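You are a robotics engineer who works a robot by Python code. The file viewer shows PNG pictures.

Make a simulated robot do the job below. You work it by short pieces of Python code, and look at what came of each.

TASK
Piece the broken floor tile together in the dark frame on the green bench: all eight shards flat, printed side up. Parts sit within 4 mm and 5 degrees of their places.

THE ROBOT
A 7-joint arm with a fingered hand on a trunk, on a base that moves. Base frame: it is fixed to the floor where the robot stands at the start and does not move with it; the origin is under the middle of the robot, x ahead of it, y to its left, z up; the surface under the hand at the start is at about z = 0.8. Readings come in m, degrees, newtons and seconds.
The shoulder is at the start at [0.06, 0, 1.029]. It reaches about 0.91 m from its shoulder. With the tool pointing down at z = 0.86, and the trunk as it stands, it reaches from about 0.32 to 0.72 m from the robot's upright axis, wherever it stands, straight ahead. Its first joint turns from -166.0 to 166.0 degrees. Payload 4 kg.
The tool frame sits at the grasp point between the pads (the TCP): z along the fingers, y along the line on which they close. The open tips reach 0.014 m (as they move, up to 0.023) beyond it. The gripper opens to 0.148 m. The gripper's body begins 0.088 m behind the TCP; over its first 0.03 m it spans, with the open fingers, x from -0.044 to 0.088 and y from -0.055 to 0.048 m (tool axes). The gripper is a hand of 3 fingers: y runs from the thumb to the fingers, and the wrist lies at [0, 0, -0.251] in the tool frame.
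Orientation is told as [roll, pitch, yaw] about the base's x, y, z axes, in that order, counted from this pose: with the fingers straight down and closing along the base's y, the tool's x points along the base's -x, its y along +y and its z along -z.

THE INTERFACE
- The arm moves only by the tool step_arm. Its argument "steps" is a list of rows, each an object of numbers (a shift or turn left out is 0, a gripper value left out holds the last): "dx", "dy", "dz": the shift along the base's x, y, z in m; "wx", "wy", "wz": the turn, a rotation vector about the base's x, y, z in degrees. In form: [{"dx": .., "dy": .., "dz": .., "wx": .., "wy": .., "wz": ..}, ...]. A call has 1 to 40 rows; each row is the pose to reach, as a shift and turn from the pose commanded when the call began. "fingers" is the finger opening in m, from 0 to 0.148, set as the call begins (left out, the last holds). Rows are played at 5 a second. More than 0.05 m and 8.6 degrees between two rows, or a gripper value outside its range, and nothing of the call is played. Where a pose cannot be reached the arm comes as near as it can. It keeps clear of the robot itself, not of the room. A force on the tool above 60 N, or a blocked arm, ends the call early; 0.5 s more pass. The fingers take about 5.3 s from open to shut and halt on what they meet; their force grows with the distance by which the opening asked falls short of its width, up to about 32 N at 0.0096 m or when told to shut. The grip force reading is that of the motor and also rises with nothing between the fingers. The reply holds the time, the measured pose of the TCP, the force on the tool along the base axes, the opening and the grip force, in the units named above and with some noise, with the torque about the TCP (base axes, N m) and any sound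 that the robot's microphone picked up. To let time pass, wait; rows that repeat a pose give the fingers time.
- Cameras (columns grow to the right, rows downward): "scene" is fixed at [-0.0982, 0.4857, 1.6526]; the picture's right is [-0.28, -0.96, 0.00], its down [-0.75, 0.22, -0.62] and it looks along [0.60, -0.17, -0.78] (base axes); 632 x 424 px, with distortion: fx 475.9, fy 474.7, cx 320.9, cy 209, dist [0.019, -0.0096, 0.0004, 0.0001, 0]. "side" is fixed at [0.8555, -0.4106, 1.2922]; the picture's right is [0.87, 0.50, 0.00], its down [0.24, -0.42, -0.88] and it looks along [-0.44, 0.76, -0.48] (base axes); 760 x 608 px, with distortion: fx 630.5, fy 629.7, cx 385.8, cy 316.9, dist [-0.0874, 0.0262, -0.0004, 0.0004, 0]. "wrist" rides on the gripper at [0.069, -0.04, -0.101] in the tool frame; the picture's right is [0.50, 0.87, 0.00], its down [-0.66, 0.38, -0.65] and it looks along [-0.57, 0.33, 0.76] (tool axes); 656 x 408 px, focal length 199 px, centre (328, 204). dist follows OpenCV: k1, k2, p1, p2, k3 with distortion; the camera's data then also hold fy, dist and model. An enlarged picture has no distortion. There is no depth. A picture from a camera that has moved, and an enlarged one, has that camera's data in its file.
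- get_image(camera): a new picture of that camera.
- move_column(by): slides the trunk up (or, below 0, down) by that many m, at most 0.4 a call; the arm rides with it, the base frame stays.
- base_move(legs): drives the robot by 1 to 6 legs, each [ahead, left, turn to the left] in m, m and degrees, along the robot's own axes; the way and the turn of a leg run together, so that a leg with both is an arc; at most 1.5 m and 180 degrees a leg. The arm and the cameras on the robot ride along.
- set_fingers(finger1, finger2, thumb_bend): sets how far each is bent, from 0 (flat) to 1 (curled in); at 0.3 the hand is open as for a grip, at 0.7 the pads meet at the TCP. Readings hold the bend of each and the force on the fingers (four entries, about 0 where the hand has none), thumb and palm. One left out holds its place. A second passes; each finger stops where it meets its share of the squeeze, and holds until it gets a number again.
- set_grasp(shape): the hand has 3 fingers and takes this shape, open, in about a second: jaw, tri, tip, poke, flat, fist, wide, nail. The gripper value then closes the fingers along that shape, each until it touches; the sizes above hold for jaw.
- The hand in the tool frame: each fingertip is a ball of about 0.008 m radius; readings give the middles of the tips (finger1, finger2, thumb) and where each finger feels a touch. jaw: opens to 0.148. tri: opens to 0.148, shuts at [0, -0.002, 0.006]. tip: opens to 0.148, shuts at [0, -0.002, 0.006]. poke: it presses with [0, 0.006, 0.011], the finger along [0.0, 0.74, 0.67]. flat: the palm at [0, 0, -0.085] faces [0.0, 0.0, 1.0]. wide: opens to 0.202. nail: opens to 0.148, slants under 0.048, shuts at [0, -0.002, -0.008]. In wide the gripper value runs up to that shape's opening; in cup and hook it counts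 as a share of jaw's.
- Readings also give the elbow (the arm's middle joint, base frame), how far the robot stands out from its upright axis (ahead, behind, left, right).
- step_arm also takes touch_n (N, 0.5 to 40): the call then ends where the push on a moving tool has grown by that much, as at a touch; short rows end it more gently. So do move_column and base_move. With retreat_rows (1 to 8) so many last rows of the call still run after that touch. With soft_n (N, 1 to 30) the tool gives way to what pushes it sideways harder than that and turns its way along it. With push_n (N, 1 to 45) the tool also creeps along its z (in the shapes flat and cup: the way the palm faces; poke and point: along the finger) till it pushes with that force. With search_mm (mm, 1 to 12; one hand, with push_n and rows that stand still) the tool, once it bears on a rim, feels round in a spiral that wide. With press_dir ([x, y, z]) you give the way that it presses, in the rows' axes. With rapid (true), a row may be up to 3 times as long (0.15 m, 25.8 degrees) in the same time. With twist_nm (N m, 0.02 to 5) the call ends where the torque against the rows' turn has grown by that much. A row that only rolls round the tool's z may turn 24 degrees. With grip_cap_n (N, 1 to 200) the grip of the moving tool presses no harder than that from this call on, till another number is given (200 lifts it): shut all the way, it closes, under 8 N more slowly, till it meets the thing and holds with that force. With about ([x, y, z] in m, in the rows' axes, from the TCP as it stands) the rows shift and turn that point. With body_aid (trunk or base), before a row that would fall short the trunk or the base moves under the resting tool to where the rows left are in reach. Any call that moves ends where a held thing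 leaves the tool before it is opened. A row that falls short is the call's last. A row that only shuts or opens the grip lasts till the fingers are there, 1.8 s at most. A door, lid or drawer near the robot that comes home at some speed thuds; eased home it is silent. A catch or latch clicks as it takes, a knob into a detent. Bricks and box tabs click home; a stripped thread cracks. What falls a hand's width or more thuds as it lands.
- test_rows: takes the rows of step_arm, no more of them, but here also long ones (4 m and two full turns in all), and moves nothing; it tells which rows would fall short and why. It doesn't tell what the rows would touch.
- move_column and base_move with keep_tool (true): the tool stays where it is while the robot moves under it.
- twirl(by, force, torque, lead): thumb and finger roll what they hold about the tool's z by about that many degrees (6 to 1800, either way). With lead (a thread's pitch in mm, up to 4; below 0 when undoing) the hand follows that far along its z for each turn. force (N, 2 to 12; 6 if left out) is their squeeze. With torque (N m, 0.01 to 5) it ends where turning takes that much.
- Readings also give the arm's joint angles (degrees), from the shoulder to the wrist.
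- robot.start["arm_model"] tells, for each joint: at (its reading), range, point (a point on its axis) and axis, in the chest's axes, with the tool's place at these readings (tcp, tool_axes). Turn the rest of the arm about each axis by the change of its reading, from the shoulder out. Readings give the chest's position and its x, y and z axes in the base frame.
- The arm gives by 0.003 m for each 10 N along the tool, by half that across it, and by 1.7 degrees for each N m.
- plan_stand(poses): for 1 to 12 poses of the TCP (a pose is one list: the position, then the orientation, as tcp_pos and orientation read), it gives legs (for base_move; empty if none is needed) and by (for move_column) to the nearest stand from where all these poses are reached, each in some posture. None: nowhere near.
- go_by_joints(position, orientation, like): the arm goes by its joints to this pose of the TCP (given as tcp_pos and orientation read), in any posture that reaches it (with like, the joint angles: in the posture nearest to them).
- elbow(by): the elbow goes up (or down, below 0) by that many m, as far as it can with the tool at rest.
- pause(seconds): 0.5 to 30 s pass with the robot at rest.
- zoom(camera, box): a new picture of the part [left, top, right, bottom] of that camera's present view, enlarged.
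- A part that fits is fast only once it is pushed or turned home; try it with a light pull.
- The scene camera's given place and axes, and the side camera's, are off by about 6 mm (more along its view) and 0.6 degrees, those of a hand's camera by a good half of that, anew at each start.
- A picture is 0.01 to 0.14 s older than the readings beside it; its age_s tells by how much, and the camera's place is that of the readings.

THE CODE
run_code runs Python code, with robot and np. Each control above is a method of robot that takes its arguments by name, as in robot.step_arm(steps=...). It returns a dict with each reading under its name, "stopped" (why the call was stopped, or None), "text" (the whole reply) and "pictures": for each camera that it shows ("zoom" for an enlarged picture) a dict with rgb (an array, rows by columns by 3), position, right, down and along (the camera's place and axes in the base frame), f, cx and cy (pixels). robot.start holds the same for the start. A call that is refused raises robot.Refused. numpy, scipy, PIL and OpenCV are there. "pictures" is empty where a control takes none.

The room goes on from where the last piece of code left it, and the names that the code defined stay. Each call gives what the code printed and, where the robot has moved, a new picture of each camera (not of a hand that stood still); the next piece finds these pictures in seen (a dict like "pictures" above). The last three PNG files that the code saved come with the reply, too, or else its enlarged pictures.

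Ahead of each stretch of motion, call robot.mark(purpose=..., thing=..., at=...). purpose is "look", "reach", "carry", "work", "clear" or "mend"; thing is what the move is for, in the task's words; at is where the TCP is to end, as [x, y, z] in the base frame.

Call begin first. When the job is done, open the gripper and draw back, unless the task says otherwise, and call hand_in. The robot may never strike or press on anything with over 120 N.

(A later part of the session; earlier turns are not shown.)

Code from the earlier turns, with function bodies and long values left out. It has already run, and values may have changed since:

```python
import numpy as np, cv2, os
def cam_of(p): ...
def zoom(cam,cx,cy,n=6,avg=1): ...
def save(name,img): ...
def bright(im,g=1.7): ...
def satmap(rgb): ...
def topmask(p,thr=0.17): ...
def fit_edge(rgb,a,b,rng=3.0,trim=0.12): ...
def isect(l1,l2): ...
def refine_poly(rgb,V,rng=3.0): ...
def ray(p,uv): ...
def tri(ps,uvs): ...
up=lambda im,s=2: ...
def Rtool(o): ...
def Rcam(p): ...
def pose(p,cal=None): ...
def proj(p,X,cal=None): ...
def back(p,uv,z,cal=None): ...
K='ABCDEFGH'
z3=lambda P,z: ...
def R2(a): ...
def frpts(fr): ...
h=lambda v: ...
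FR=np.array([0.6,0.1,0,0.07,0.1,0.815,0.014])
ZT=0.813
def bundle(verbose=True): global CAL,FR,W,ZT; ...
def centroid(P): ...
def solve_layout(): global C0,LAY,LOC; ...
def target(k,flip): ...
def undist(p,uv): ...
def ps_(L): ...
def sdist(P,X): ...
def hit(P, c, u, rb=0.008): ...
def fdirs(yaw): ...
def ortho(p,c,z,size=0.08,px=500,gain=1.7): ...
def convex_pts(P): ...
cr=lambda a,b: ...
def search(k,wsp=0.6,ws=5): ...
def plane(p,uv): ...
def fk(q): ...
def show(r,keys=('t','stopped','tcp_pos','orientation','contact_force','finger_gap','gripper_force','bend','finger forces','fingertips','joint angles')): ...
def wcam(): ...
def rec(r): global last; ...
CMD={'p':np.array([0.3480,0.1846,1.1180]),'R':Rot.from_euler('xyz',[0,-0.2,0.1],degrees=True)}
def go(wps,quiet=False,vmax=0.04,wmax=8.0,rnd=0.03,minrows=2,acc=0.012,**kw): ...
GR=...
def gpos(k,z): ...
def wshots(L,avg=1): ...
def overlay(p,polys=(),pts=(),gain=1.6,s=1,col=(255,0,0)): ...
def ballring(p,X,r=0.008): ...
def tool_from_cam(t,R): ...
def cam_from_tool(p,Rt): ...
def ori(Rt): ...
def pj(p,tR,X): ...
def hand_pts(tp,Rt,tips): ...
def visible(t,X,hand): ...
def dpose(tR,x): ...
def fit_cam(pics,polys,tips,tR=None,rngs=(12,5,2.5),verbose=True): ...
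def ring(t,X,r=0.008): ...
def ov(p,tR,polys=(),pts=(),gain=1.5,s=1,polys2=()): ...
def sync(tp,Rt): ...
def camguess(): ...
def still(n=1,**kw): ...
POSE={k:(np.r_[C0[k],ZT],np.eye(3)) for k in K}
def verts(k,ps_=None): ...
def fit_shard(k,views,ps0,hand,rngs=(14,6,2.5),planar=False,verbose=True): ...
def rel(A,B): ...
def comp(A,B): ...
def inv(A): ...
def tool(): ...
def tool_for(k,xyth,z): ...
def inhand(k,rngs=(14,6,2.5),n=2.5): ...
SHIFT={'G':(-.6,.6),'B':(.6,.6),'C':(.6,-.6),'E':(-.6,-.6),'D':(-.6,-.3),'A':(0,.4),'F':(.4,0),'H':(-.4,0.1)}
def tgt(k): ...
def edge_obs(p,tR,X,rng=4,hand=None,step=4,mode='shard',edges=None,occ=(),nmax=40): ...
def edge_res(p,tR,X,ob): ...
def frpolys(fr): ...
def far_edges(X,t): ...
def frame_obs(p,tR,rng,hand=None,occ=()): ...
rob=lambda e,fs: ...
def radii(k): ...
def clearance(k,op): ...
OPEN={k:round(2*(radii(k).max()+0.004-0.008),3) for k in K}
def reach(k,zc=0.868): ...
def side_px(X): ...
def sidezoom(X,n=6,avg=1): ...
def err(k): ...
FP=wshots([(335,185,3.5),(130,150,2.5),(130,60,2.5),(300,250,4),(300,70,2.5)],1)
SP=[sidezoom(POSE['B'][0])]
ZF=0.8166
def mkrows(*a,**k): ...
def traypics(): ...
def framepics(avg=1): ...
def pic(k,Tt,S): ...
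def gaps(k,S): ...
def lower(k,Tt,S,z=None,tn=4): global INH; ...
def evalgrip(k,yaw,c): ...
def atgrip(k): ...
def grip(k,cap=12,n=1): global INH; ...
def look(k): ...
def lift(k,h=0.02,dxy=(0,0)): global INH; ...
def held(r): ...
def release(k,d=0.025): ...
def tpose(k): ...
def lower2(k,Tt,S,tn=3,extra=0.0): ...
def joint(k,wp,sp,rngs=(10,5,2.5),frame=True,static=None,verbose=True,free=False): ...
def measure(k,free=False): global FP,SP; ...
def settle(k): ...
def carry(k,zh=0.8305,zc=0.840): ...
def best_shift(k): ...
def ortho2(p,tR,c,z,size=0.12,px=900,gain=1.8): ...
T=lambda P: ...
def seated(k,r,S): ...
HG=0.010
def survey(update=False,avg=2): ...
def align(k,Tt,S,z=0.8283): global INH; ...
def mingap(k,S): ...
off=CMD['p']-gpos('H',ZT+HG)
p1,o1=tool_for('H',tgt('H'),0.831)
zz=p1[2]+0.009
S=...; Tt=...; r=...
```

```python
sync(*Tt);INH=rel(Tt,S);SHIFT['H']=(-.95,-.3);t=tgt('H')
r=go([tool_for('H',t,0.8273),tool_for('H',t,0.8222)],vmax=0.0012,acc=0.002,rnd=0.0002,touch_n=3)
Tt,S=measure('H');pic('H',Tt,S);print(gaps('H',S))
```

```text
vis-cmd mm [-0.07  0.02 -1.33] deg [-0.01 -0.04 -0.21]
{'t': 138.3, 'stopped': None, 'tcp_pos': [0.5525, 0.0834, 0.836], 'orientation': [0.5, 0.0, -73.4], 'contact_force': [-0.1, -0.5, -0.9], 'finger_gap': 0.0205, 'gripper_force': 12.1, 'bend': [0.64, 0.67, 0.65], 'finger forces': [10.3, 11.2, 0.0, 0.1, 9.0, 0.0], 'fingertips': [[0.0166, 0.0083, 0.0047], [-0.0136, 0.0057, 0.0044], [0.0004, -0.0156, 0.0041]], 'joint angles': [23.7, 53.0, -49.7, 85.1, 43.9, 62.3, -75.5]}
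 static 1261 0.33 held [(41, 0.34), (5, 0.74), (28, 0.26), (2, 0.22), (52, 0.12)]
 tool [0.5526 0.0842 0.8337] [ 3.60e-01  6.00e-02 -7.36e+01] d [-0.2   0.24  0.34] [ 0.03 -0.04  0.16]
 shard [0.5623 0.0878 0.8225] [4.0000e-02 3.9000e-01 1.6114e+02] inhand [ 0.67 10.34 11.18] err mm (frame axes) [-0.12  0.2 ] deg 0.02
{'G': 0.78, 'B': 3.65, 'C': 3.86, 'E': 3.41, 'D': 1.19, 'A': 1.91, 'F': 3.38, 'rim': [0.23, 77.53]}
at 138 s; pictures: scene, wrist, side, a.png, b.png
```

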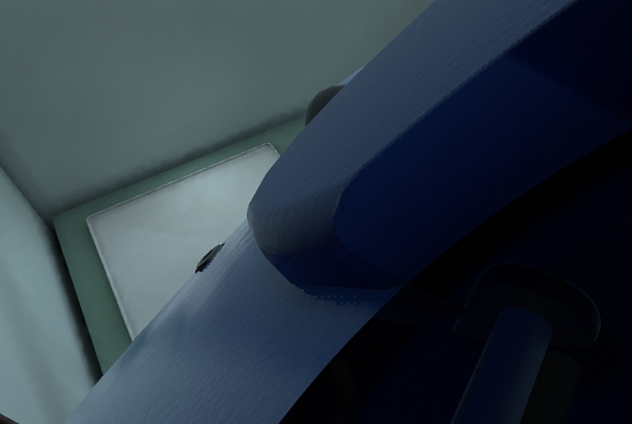

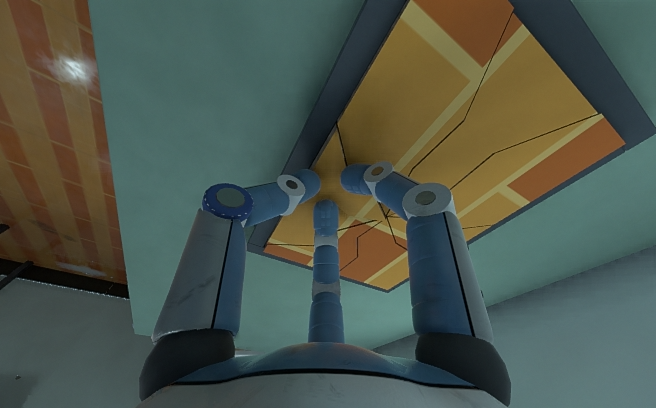

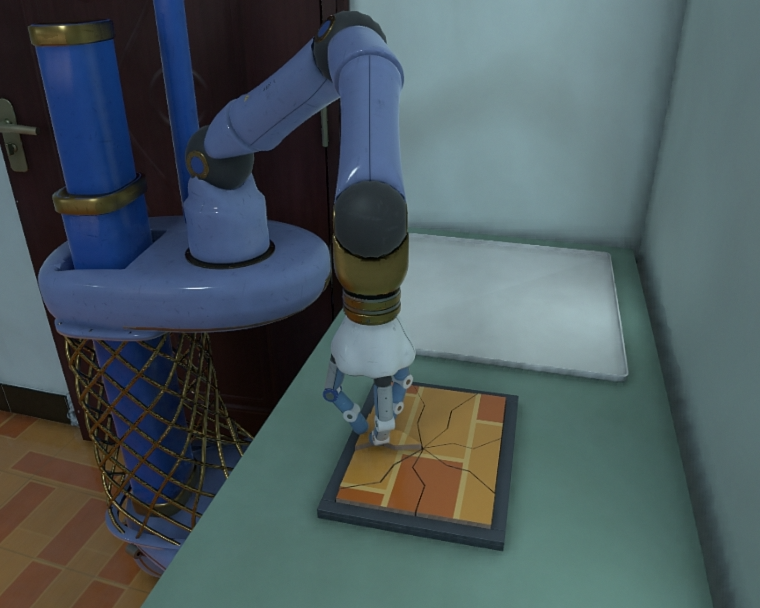

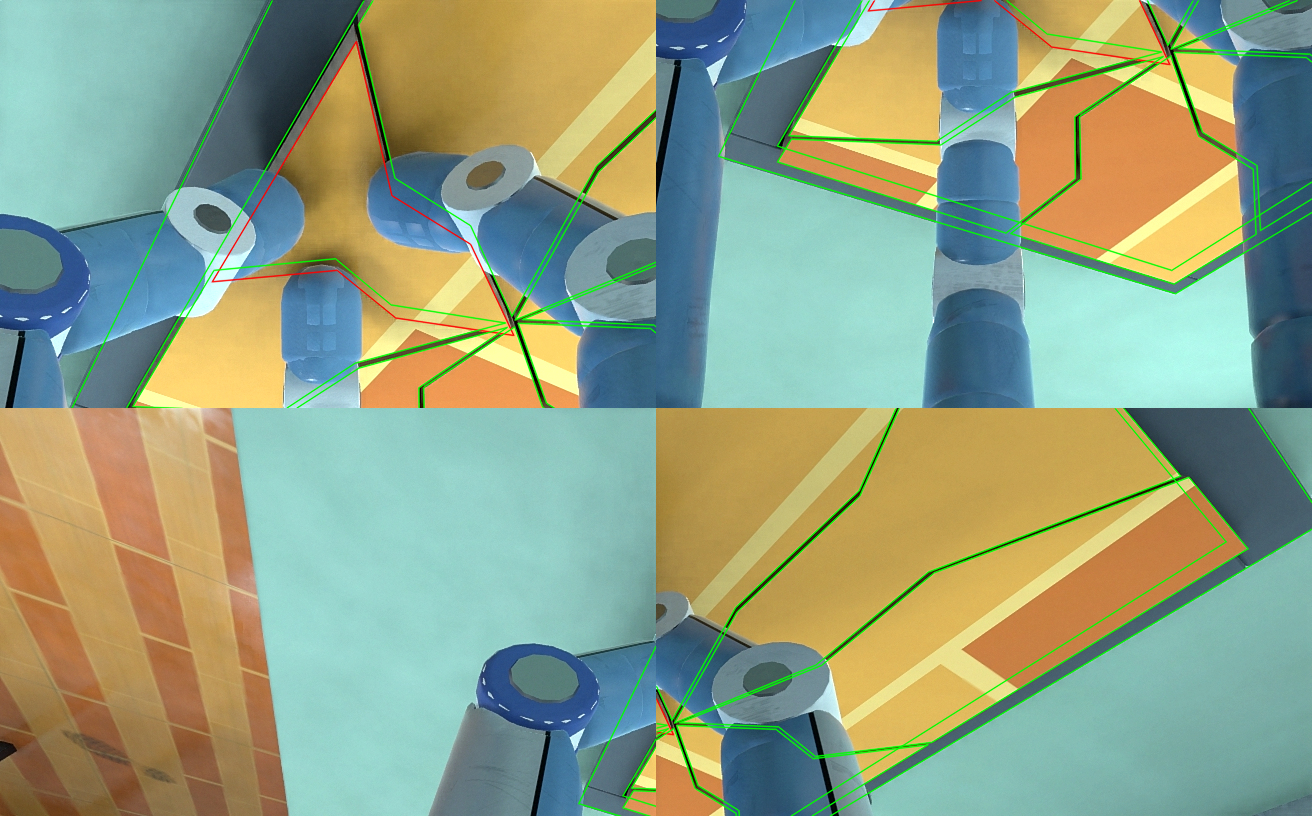

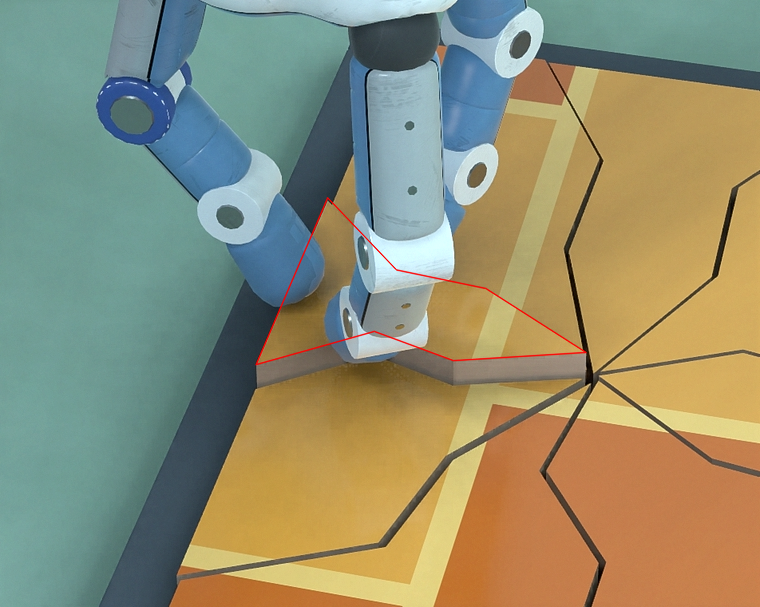

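```python
sync(*Tt);INH=rel(Tt,S);SHIFT['H']=(-.6,-.2);t=tgt('H')
r=go([tool_for('H',t,0.8220),tool_for('H',t,0.8195)],vmax=0.0015,acc=0.002,rnd=0.0002,touch_n=3)
Tt,S=measure('H');pic('H',Tt,S);print(gaps('H',S))
if seated('H',r,S):
    sync(*Tt);INH=rel(Tt,S);ok=settle('H')
```

```text
vis-cmd mm [-0.2   0.24  0.34] deg [0.05 0.01 0.16]
{'t': 139.1, 'stopped': None, 'tcp_pos': [0.5523, 0.0844, 0.8319], 'orientation': [-0.1, 0.4, -73.5], 'contact_force': [-0.3, 0.3, -0.7], 'finger_gap': 0.0205, 'gripper_force': 12.3, 'bend': [0.64, 0.67, 0.65], 'finger forces': [10.2, 11.2, 0.0, 0.0, 9.1, 0.1], 'fingertips': [[0.0166, 0.0083, 0.0047], [-0.0136, 0.0057, 0.0044], [0.0004, -0.0156, 0.0041]], 'joint angles': [24.0, 53.6, -49.5, 84.5, 43.7, 62.7, -75.2]}
 static 1256 0.33 held [(40, 0.34), (5, 0.56), (28, 0.28), (3, 0.22), (52, 0.11)]
 tool [0.5526 0.0841 0.8308] [ -0.09   0.33 -73.6 ] d [-0.5  -0.09  0.16] [-0.04  0.15  0.02]
 shard [0.5623 0.0877 0.8196] [2.0000e-01 4.0000e-02 1.6112e+02] inhand [ 0.65 10.36 11.23] err mm (frame axes) [-0.52  0.04] deg -0.0
{'G': 0.84, 'B': 3.72, 'C': 3.87, 'E': 3.37, 'D': 1.13, 'A': 1.97, 'F': 3.42, 'rim': [0.17, 77.48]}
  vis-cmd mm [-0.5  -0.09  0.16] deg [-0.16  0.01  0.02]
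{'t': 140.4, 'stopped': None, 'tcp_pos': [0.5524, 0.0844, 0.8321], 'orientation': [-0.1, 0.4, -73.5], 'contact_force': [-0.5, 0.0, 1.6], 'finger_gap': 0.026, 'gripper_force': 0.2, 'bend': [0.61, 0.64, 0.62], 'finger forces': [0.3, 0.6, 0.0, 0.0, 0.0, 0.0], 'fingertips': [[0.0204, 0.0121, 0.0054], [-0.0169, 0.0095, 0.0062], [0.0005, -0.0218, 0.0047]], 'joint angles': [24.0, 53.6, -49.5, 84.5, 43.7, 62.6, -75.2]}
 static 1505 0.34 held [(106, 0.21), (40, 0.23), (31, 0.25), (4, 0.12), (101, 0.2)]
 tool [0.5528 0.084  0.8309] [-1.000e-02  2.900e-01 -7.361e+01] d [ 0.15 -0.06  0.03] [-0.01 -0.09 -0.01]
 shard [0.5624 0.0874 0.8166] [ 8.0000e-02 -1.0000e-02  1.6102e+02] inhand [ 0.46 10.21 14.21] err mm (frame axes) [-0.53 -0.24] deg -0.11
  vis-cmd mm [ 0.15 -0.06  0.03] deg [ 0.08 -0.04 -0.01]
H flat ([-1.13, -0.44], np.float64(-0.11)) {'G': 0.96, 'B': 3.9, 'C': 3.75, 'E': 3.09, 'D': 0.85, 'A': 2.11, 'F': 3.45, 'rim': [0.11, 77.25]}
at 140 s; pictures: scene, wrist, side, a.png, b.png
```

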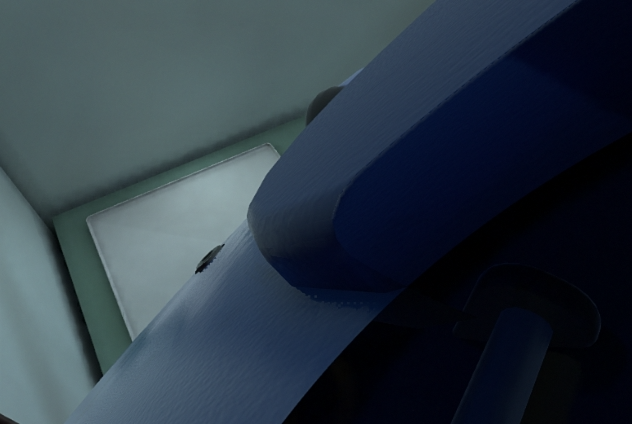

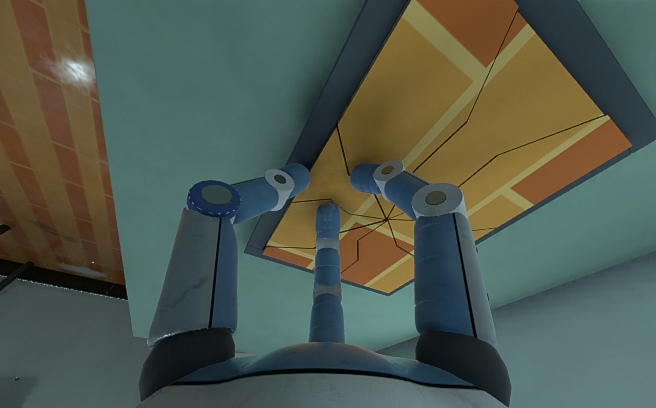

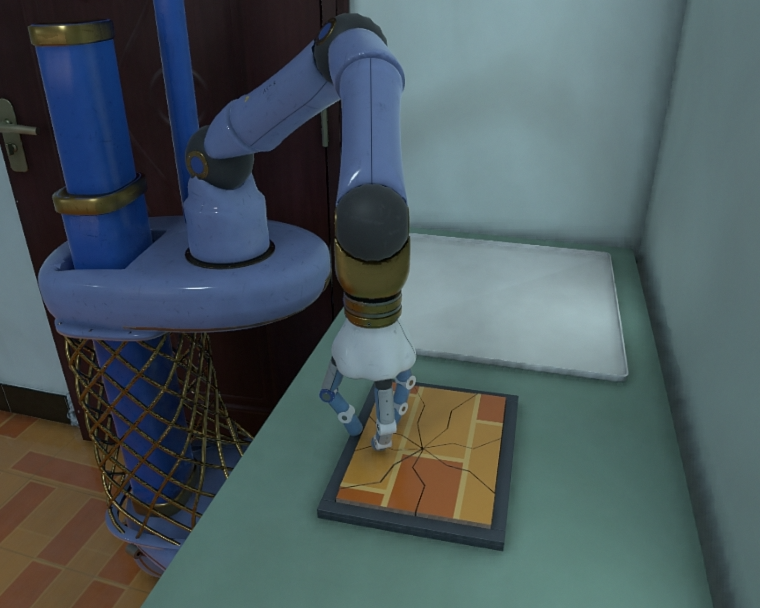

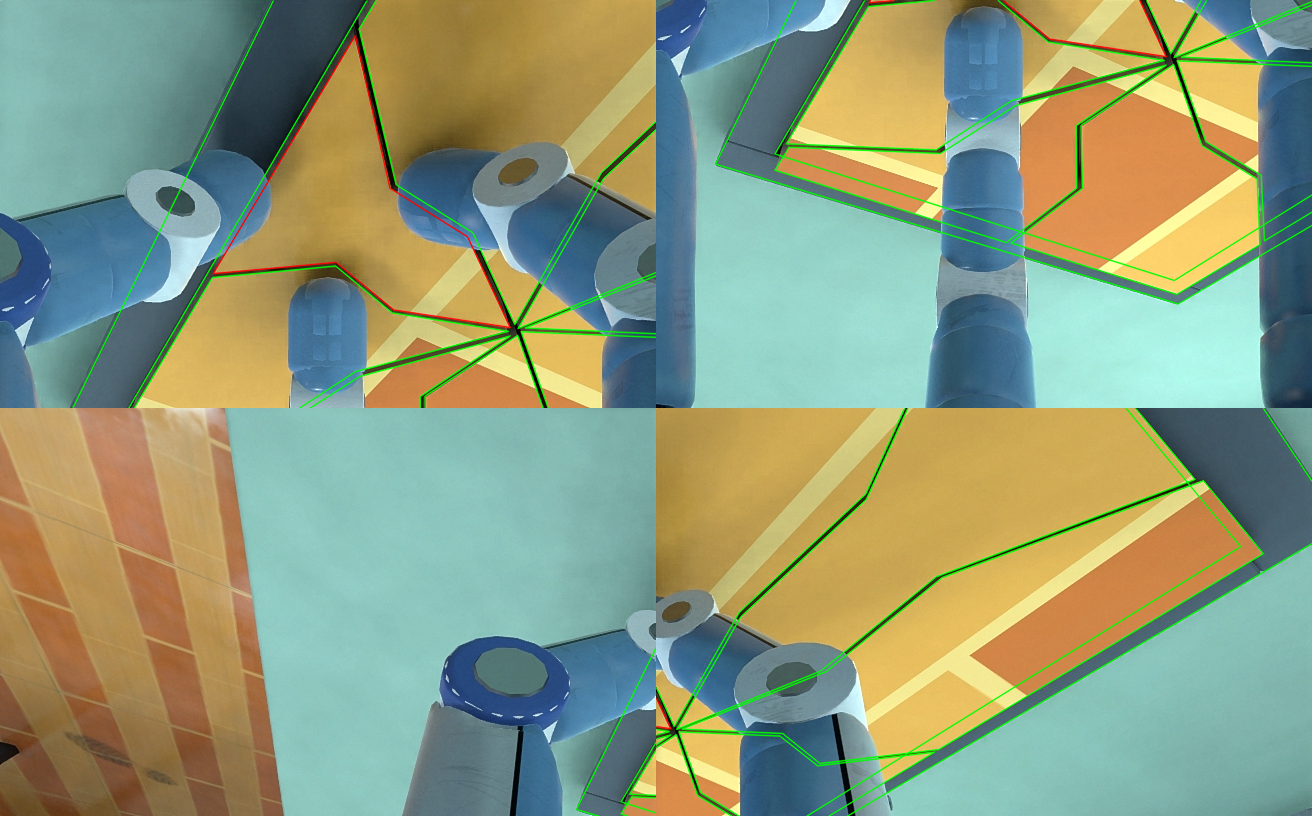

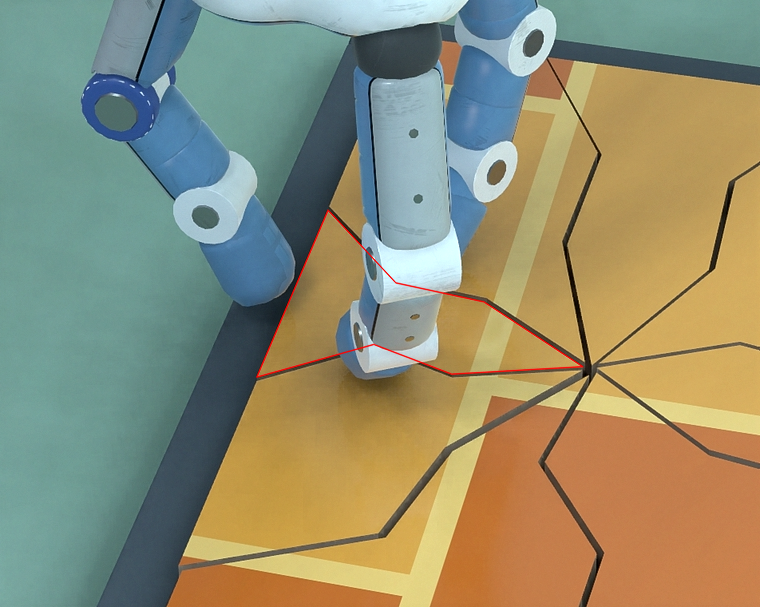

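```python
end=np.array([0.47,0.17,1.0])
robot.mark(purpose='clear',thing='the finished tile',at=end.tolist())
r=go([(CMD['p']+[0,0,0.06],CMD['o']),(end,[0,0,CMD['o'][2]])],fingers=0.09,acc=0.008,vmax=0.03)
survey(update=True)
FP=wshots([(328,130,2.2),(328,180,3.2),(400,130,3),(260,130,3)],2);Tt,_=joint(None,FP,[]);tR=cam_from_tool(*Tt);hand=hand_pts(*Tt,last['fingertips'])
for k in K:
    q=sidezoom(POSE[k][0],n=5.5);fit_shard(k,[(p,tR) for p in FP]+[(q,pose(q))],POSE[k],hand,rngs=(3,2.5))
q=zoom('side',418,462,n=3.3,avg=2)
save('a.png',ov(q,pose(q),s=2,gain=1.6));save('b.png',ortho(q,FR[:2],ZF,0.32,800,1.6))
s0=robot.start['pictures']['side']['rgb'];s1=robot.get_image(camera='side')['pictures']['side']['rgb']
save('c.png',bright(np.abs(s0.astype(int)-s1).astype(np.uint8),3))
```

```text
{'t': 143.2, 'stopped': None, 'tcp_pos': [0.4698, 0.1694, 0.9999], 'orientation': [-0.1, 0.3, -73.6], 'contact_force': [0.2, 0.0, -0.5], 'finger_gap': 0.09, 'gripper_force': 0.1, 'bend': [0.46, 0.46, 0.46], 'finger forces': [0.0, 0.1, 0.0, 0.0, 0.1, 0.1], 'fingertips': [[0.0454, 0.025, 0.0067], [-0.045, 0.0266, 0.0058], [0.0003, -0.053, 0.0059]], 'joint angles': [-2.6, 25.4, -67.8, 100.9, 25.0, 71.0, -64.3]}
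G ([-1.19, 0.24], np.float64(0.09)) -> ([-1.19, 0.22], np.float64(0.1))
B ([0.2, 0.81], np.float64(0.09)) -> ([0.2, 0.81], np.float64(0.09))
C ([1.07, -0.92], np.float64(-0.1)) -> ([1.07, -0.92], np.float64(-0.1))
E ([0.28, -1.16], np.float64(-0.37)) -> ([0.28, -1.16], np.float64(-0.37))
D ([-0.89, -0.67], np.float64(-0.29)) -> ([-0.91, -0.75], np.float64(-0.24))
A ([-0.74, -0.29], np.float64(0.31)) -> ([-0.74, -0.29], np.float64(0.3))
F ([0.45, 0.34], np.float64(0.18)) -> ([0.45, 0.34], np.float64(0.17))
H ([-1.13, -0.44], np.float64(-0.11)) -> ([-1.17, -0.46], np.float64(-0.13))
 static 1601 0.23 held []
 tool [0.4704 0.1699 0.9989] [ 4.000e-02  2.300e-01 -7.362e+01] d [ 0.36 -0.09 -1.15] [ 0.23  0.03 -0.01]
  A n 363 q75 0.18 pos [0.5942 0.1718 0.8168] rpy [ 0.03  0.07 12.31]
  B n 336 q75 0.19 pos [0.6446 0.1722 0.8168] rpy [ 0.03  0.04 -7.58]
  C n 319 q75 0.19 pos [0.6691 0.0499 0.8166] rpy [ 0.14 -0.16 -9.33]
  D n 315 q75 0.23 pos [0.5758 0.0435 0.8166] rpy [ 2.000e-02  2.000e-02 -3.902e+01]
  E n 338 q75 0.19 pos [0.6117 0.0214 0.8167] rpy [-5.000e-02 -1.000e-01  6.068e+01]
  F n 318 q75 0.15 pos [0.668  0.1058 0.8166] rpy [-1.8000e-01  1.3000e-01 -1.5065e+02]
  G n 689 q75 0.19 pos [0.5506 0.1477 0.8166] rpy [ 0.09  0.07 -4.07]
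  H n 449 q75 0.16 pos [0.5624 0.0874 0.8167] rpy [-7.0000e-02 -9.0000e-02  1.6101e+02]
at 143 s; pictures: scene, wrist, side, a.png, b.png, c.png
```

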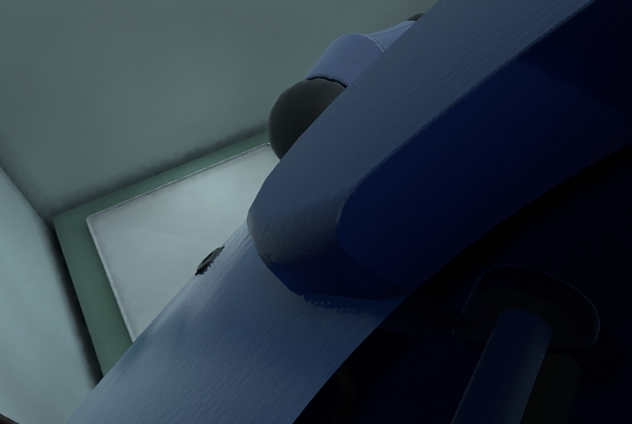

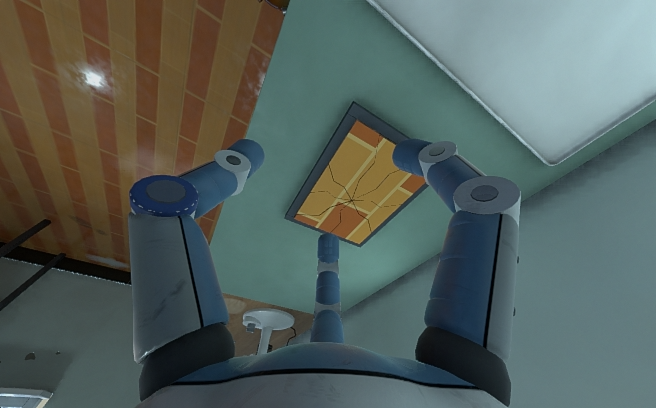

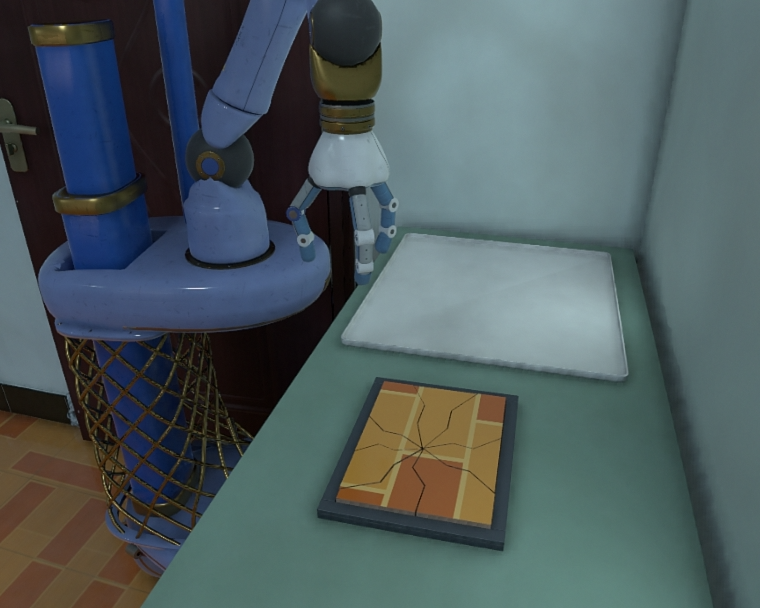

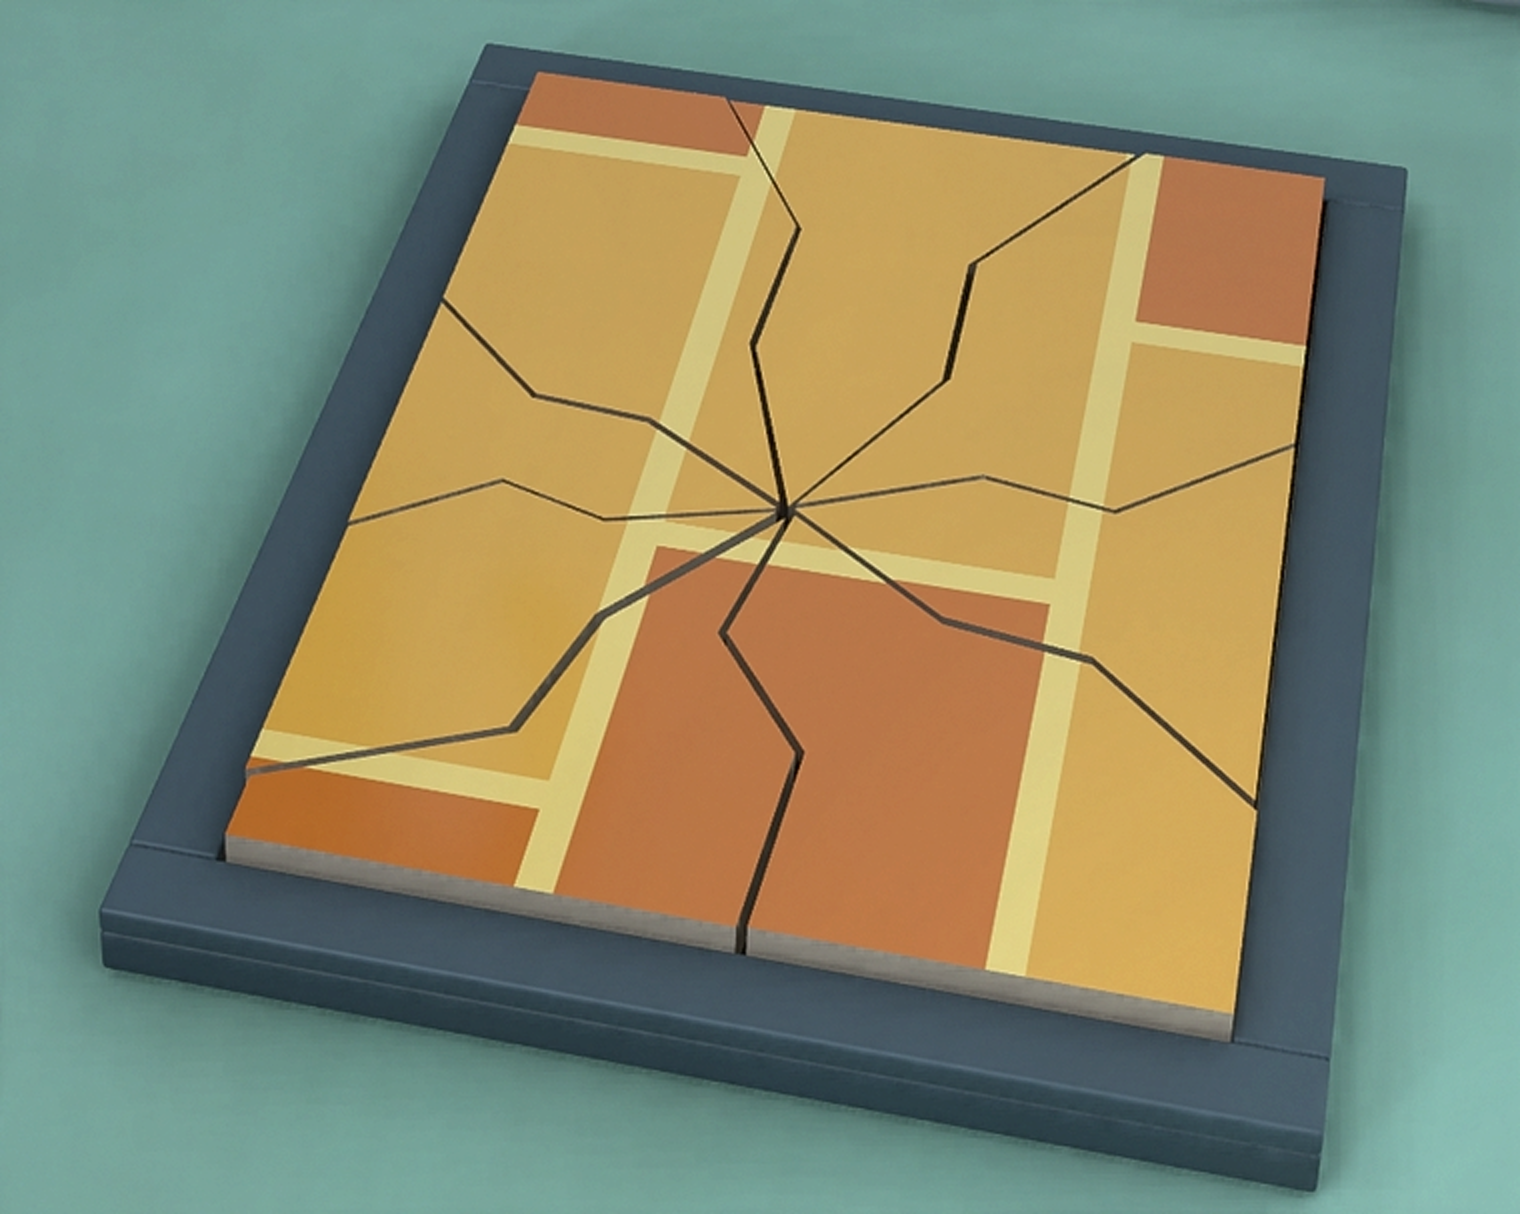

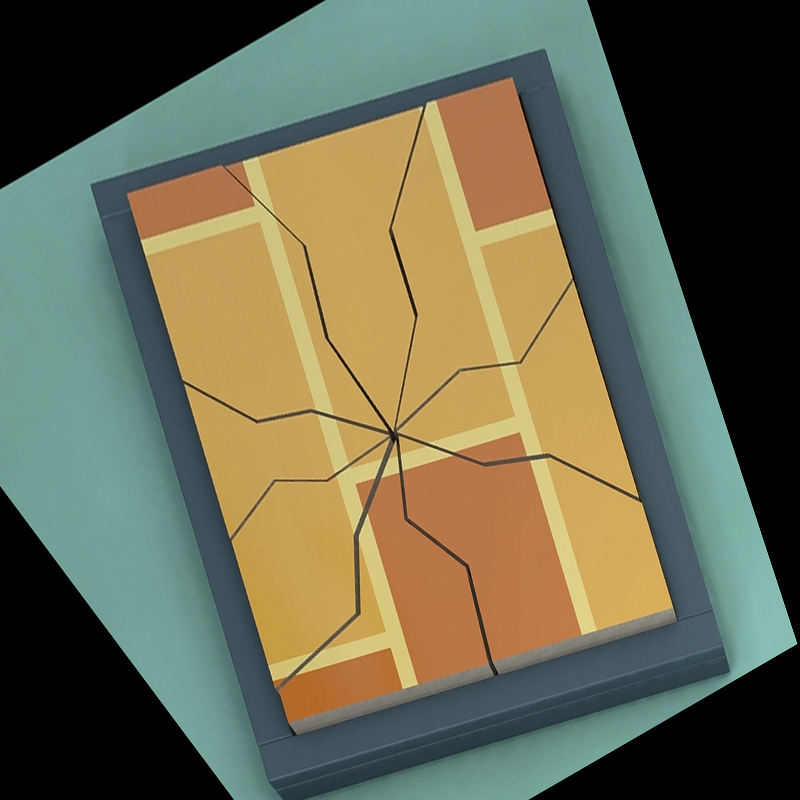

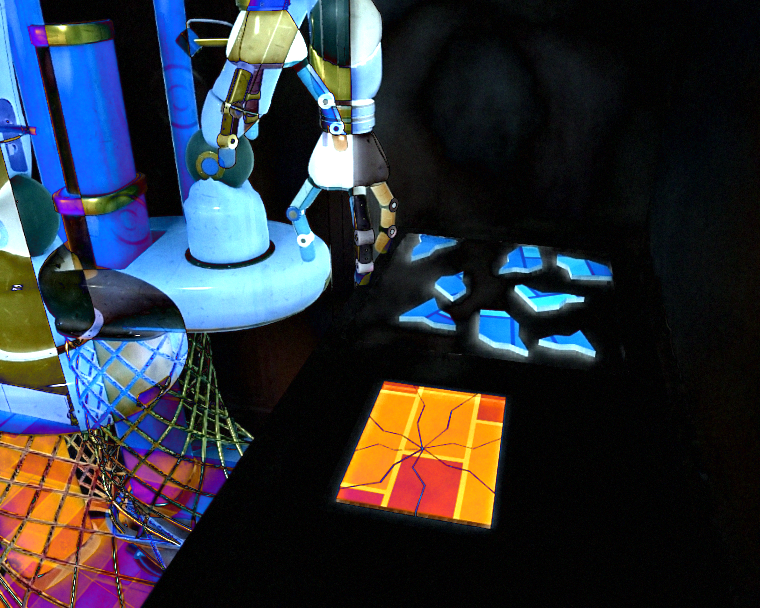

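Request:
hand_in()

```text
Handed in.
```

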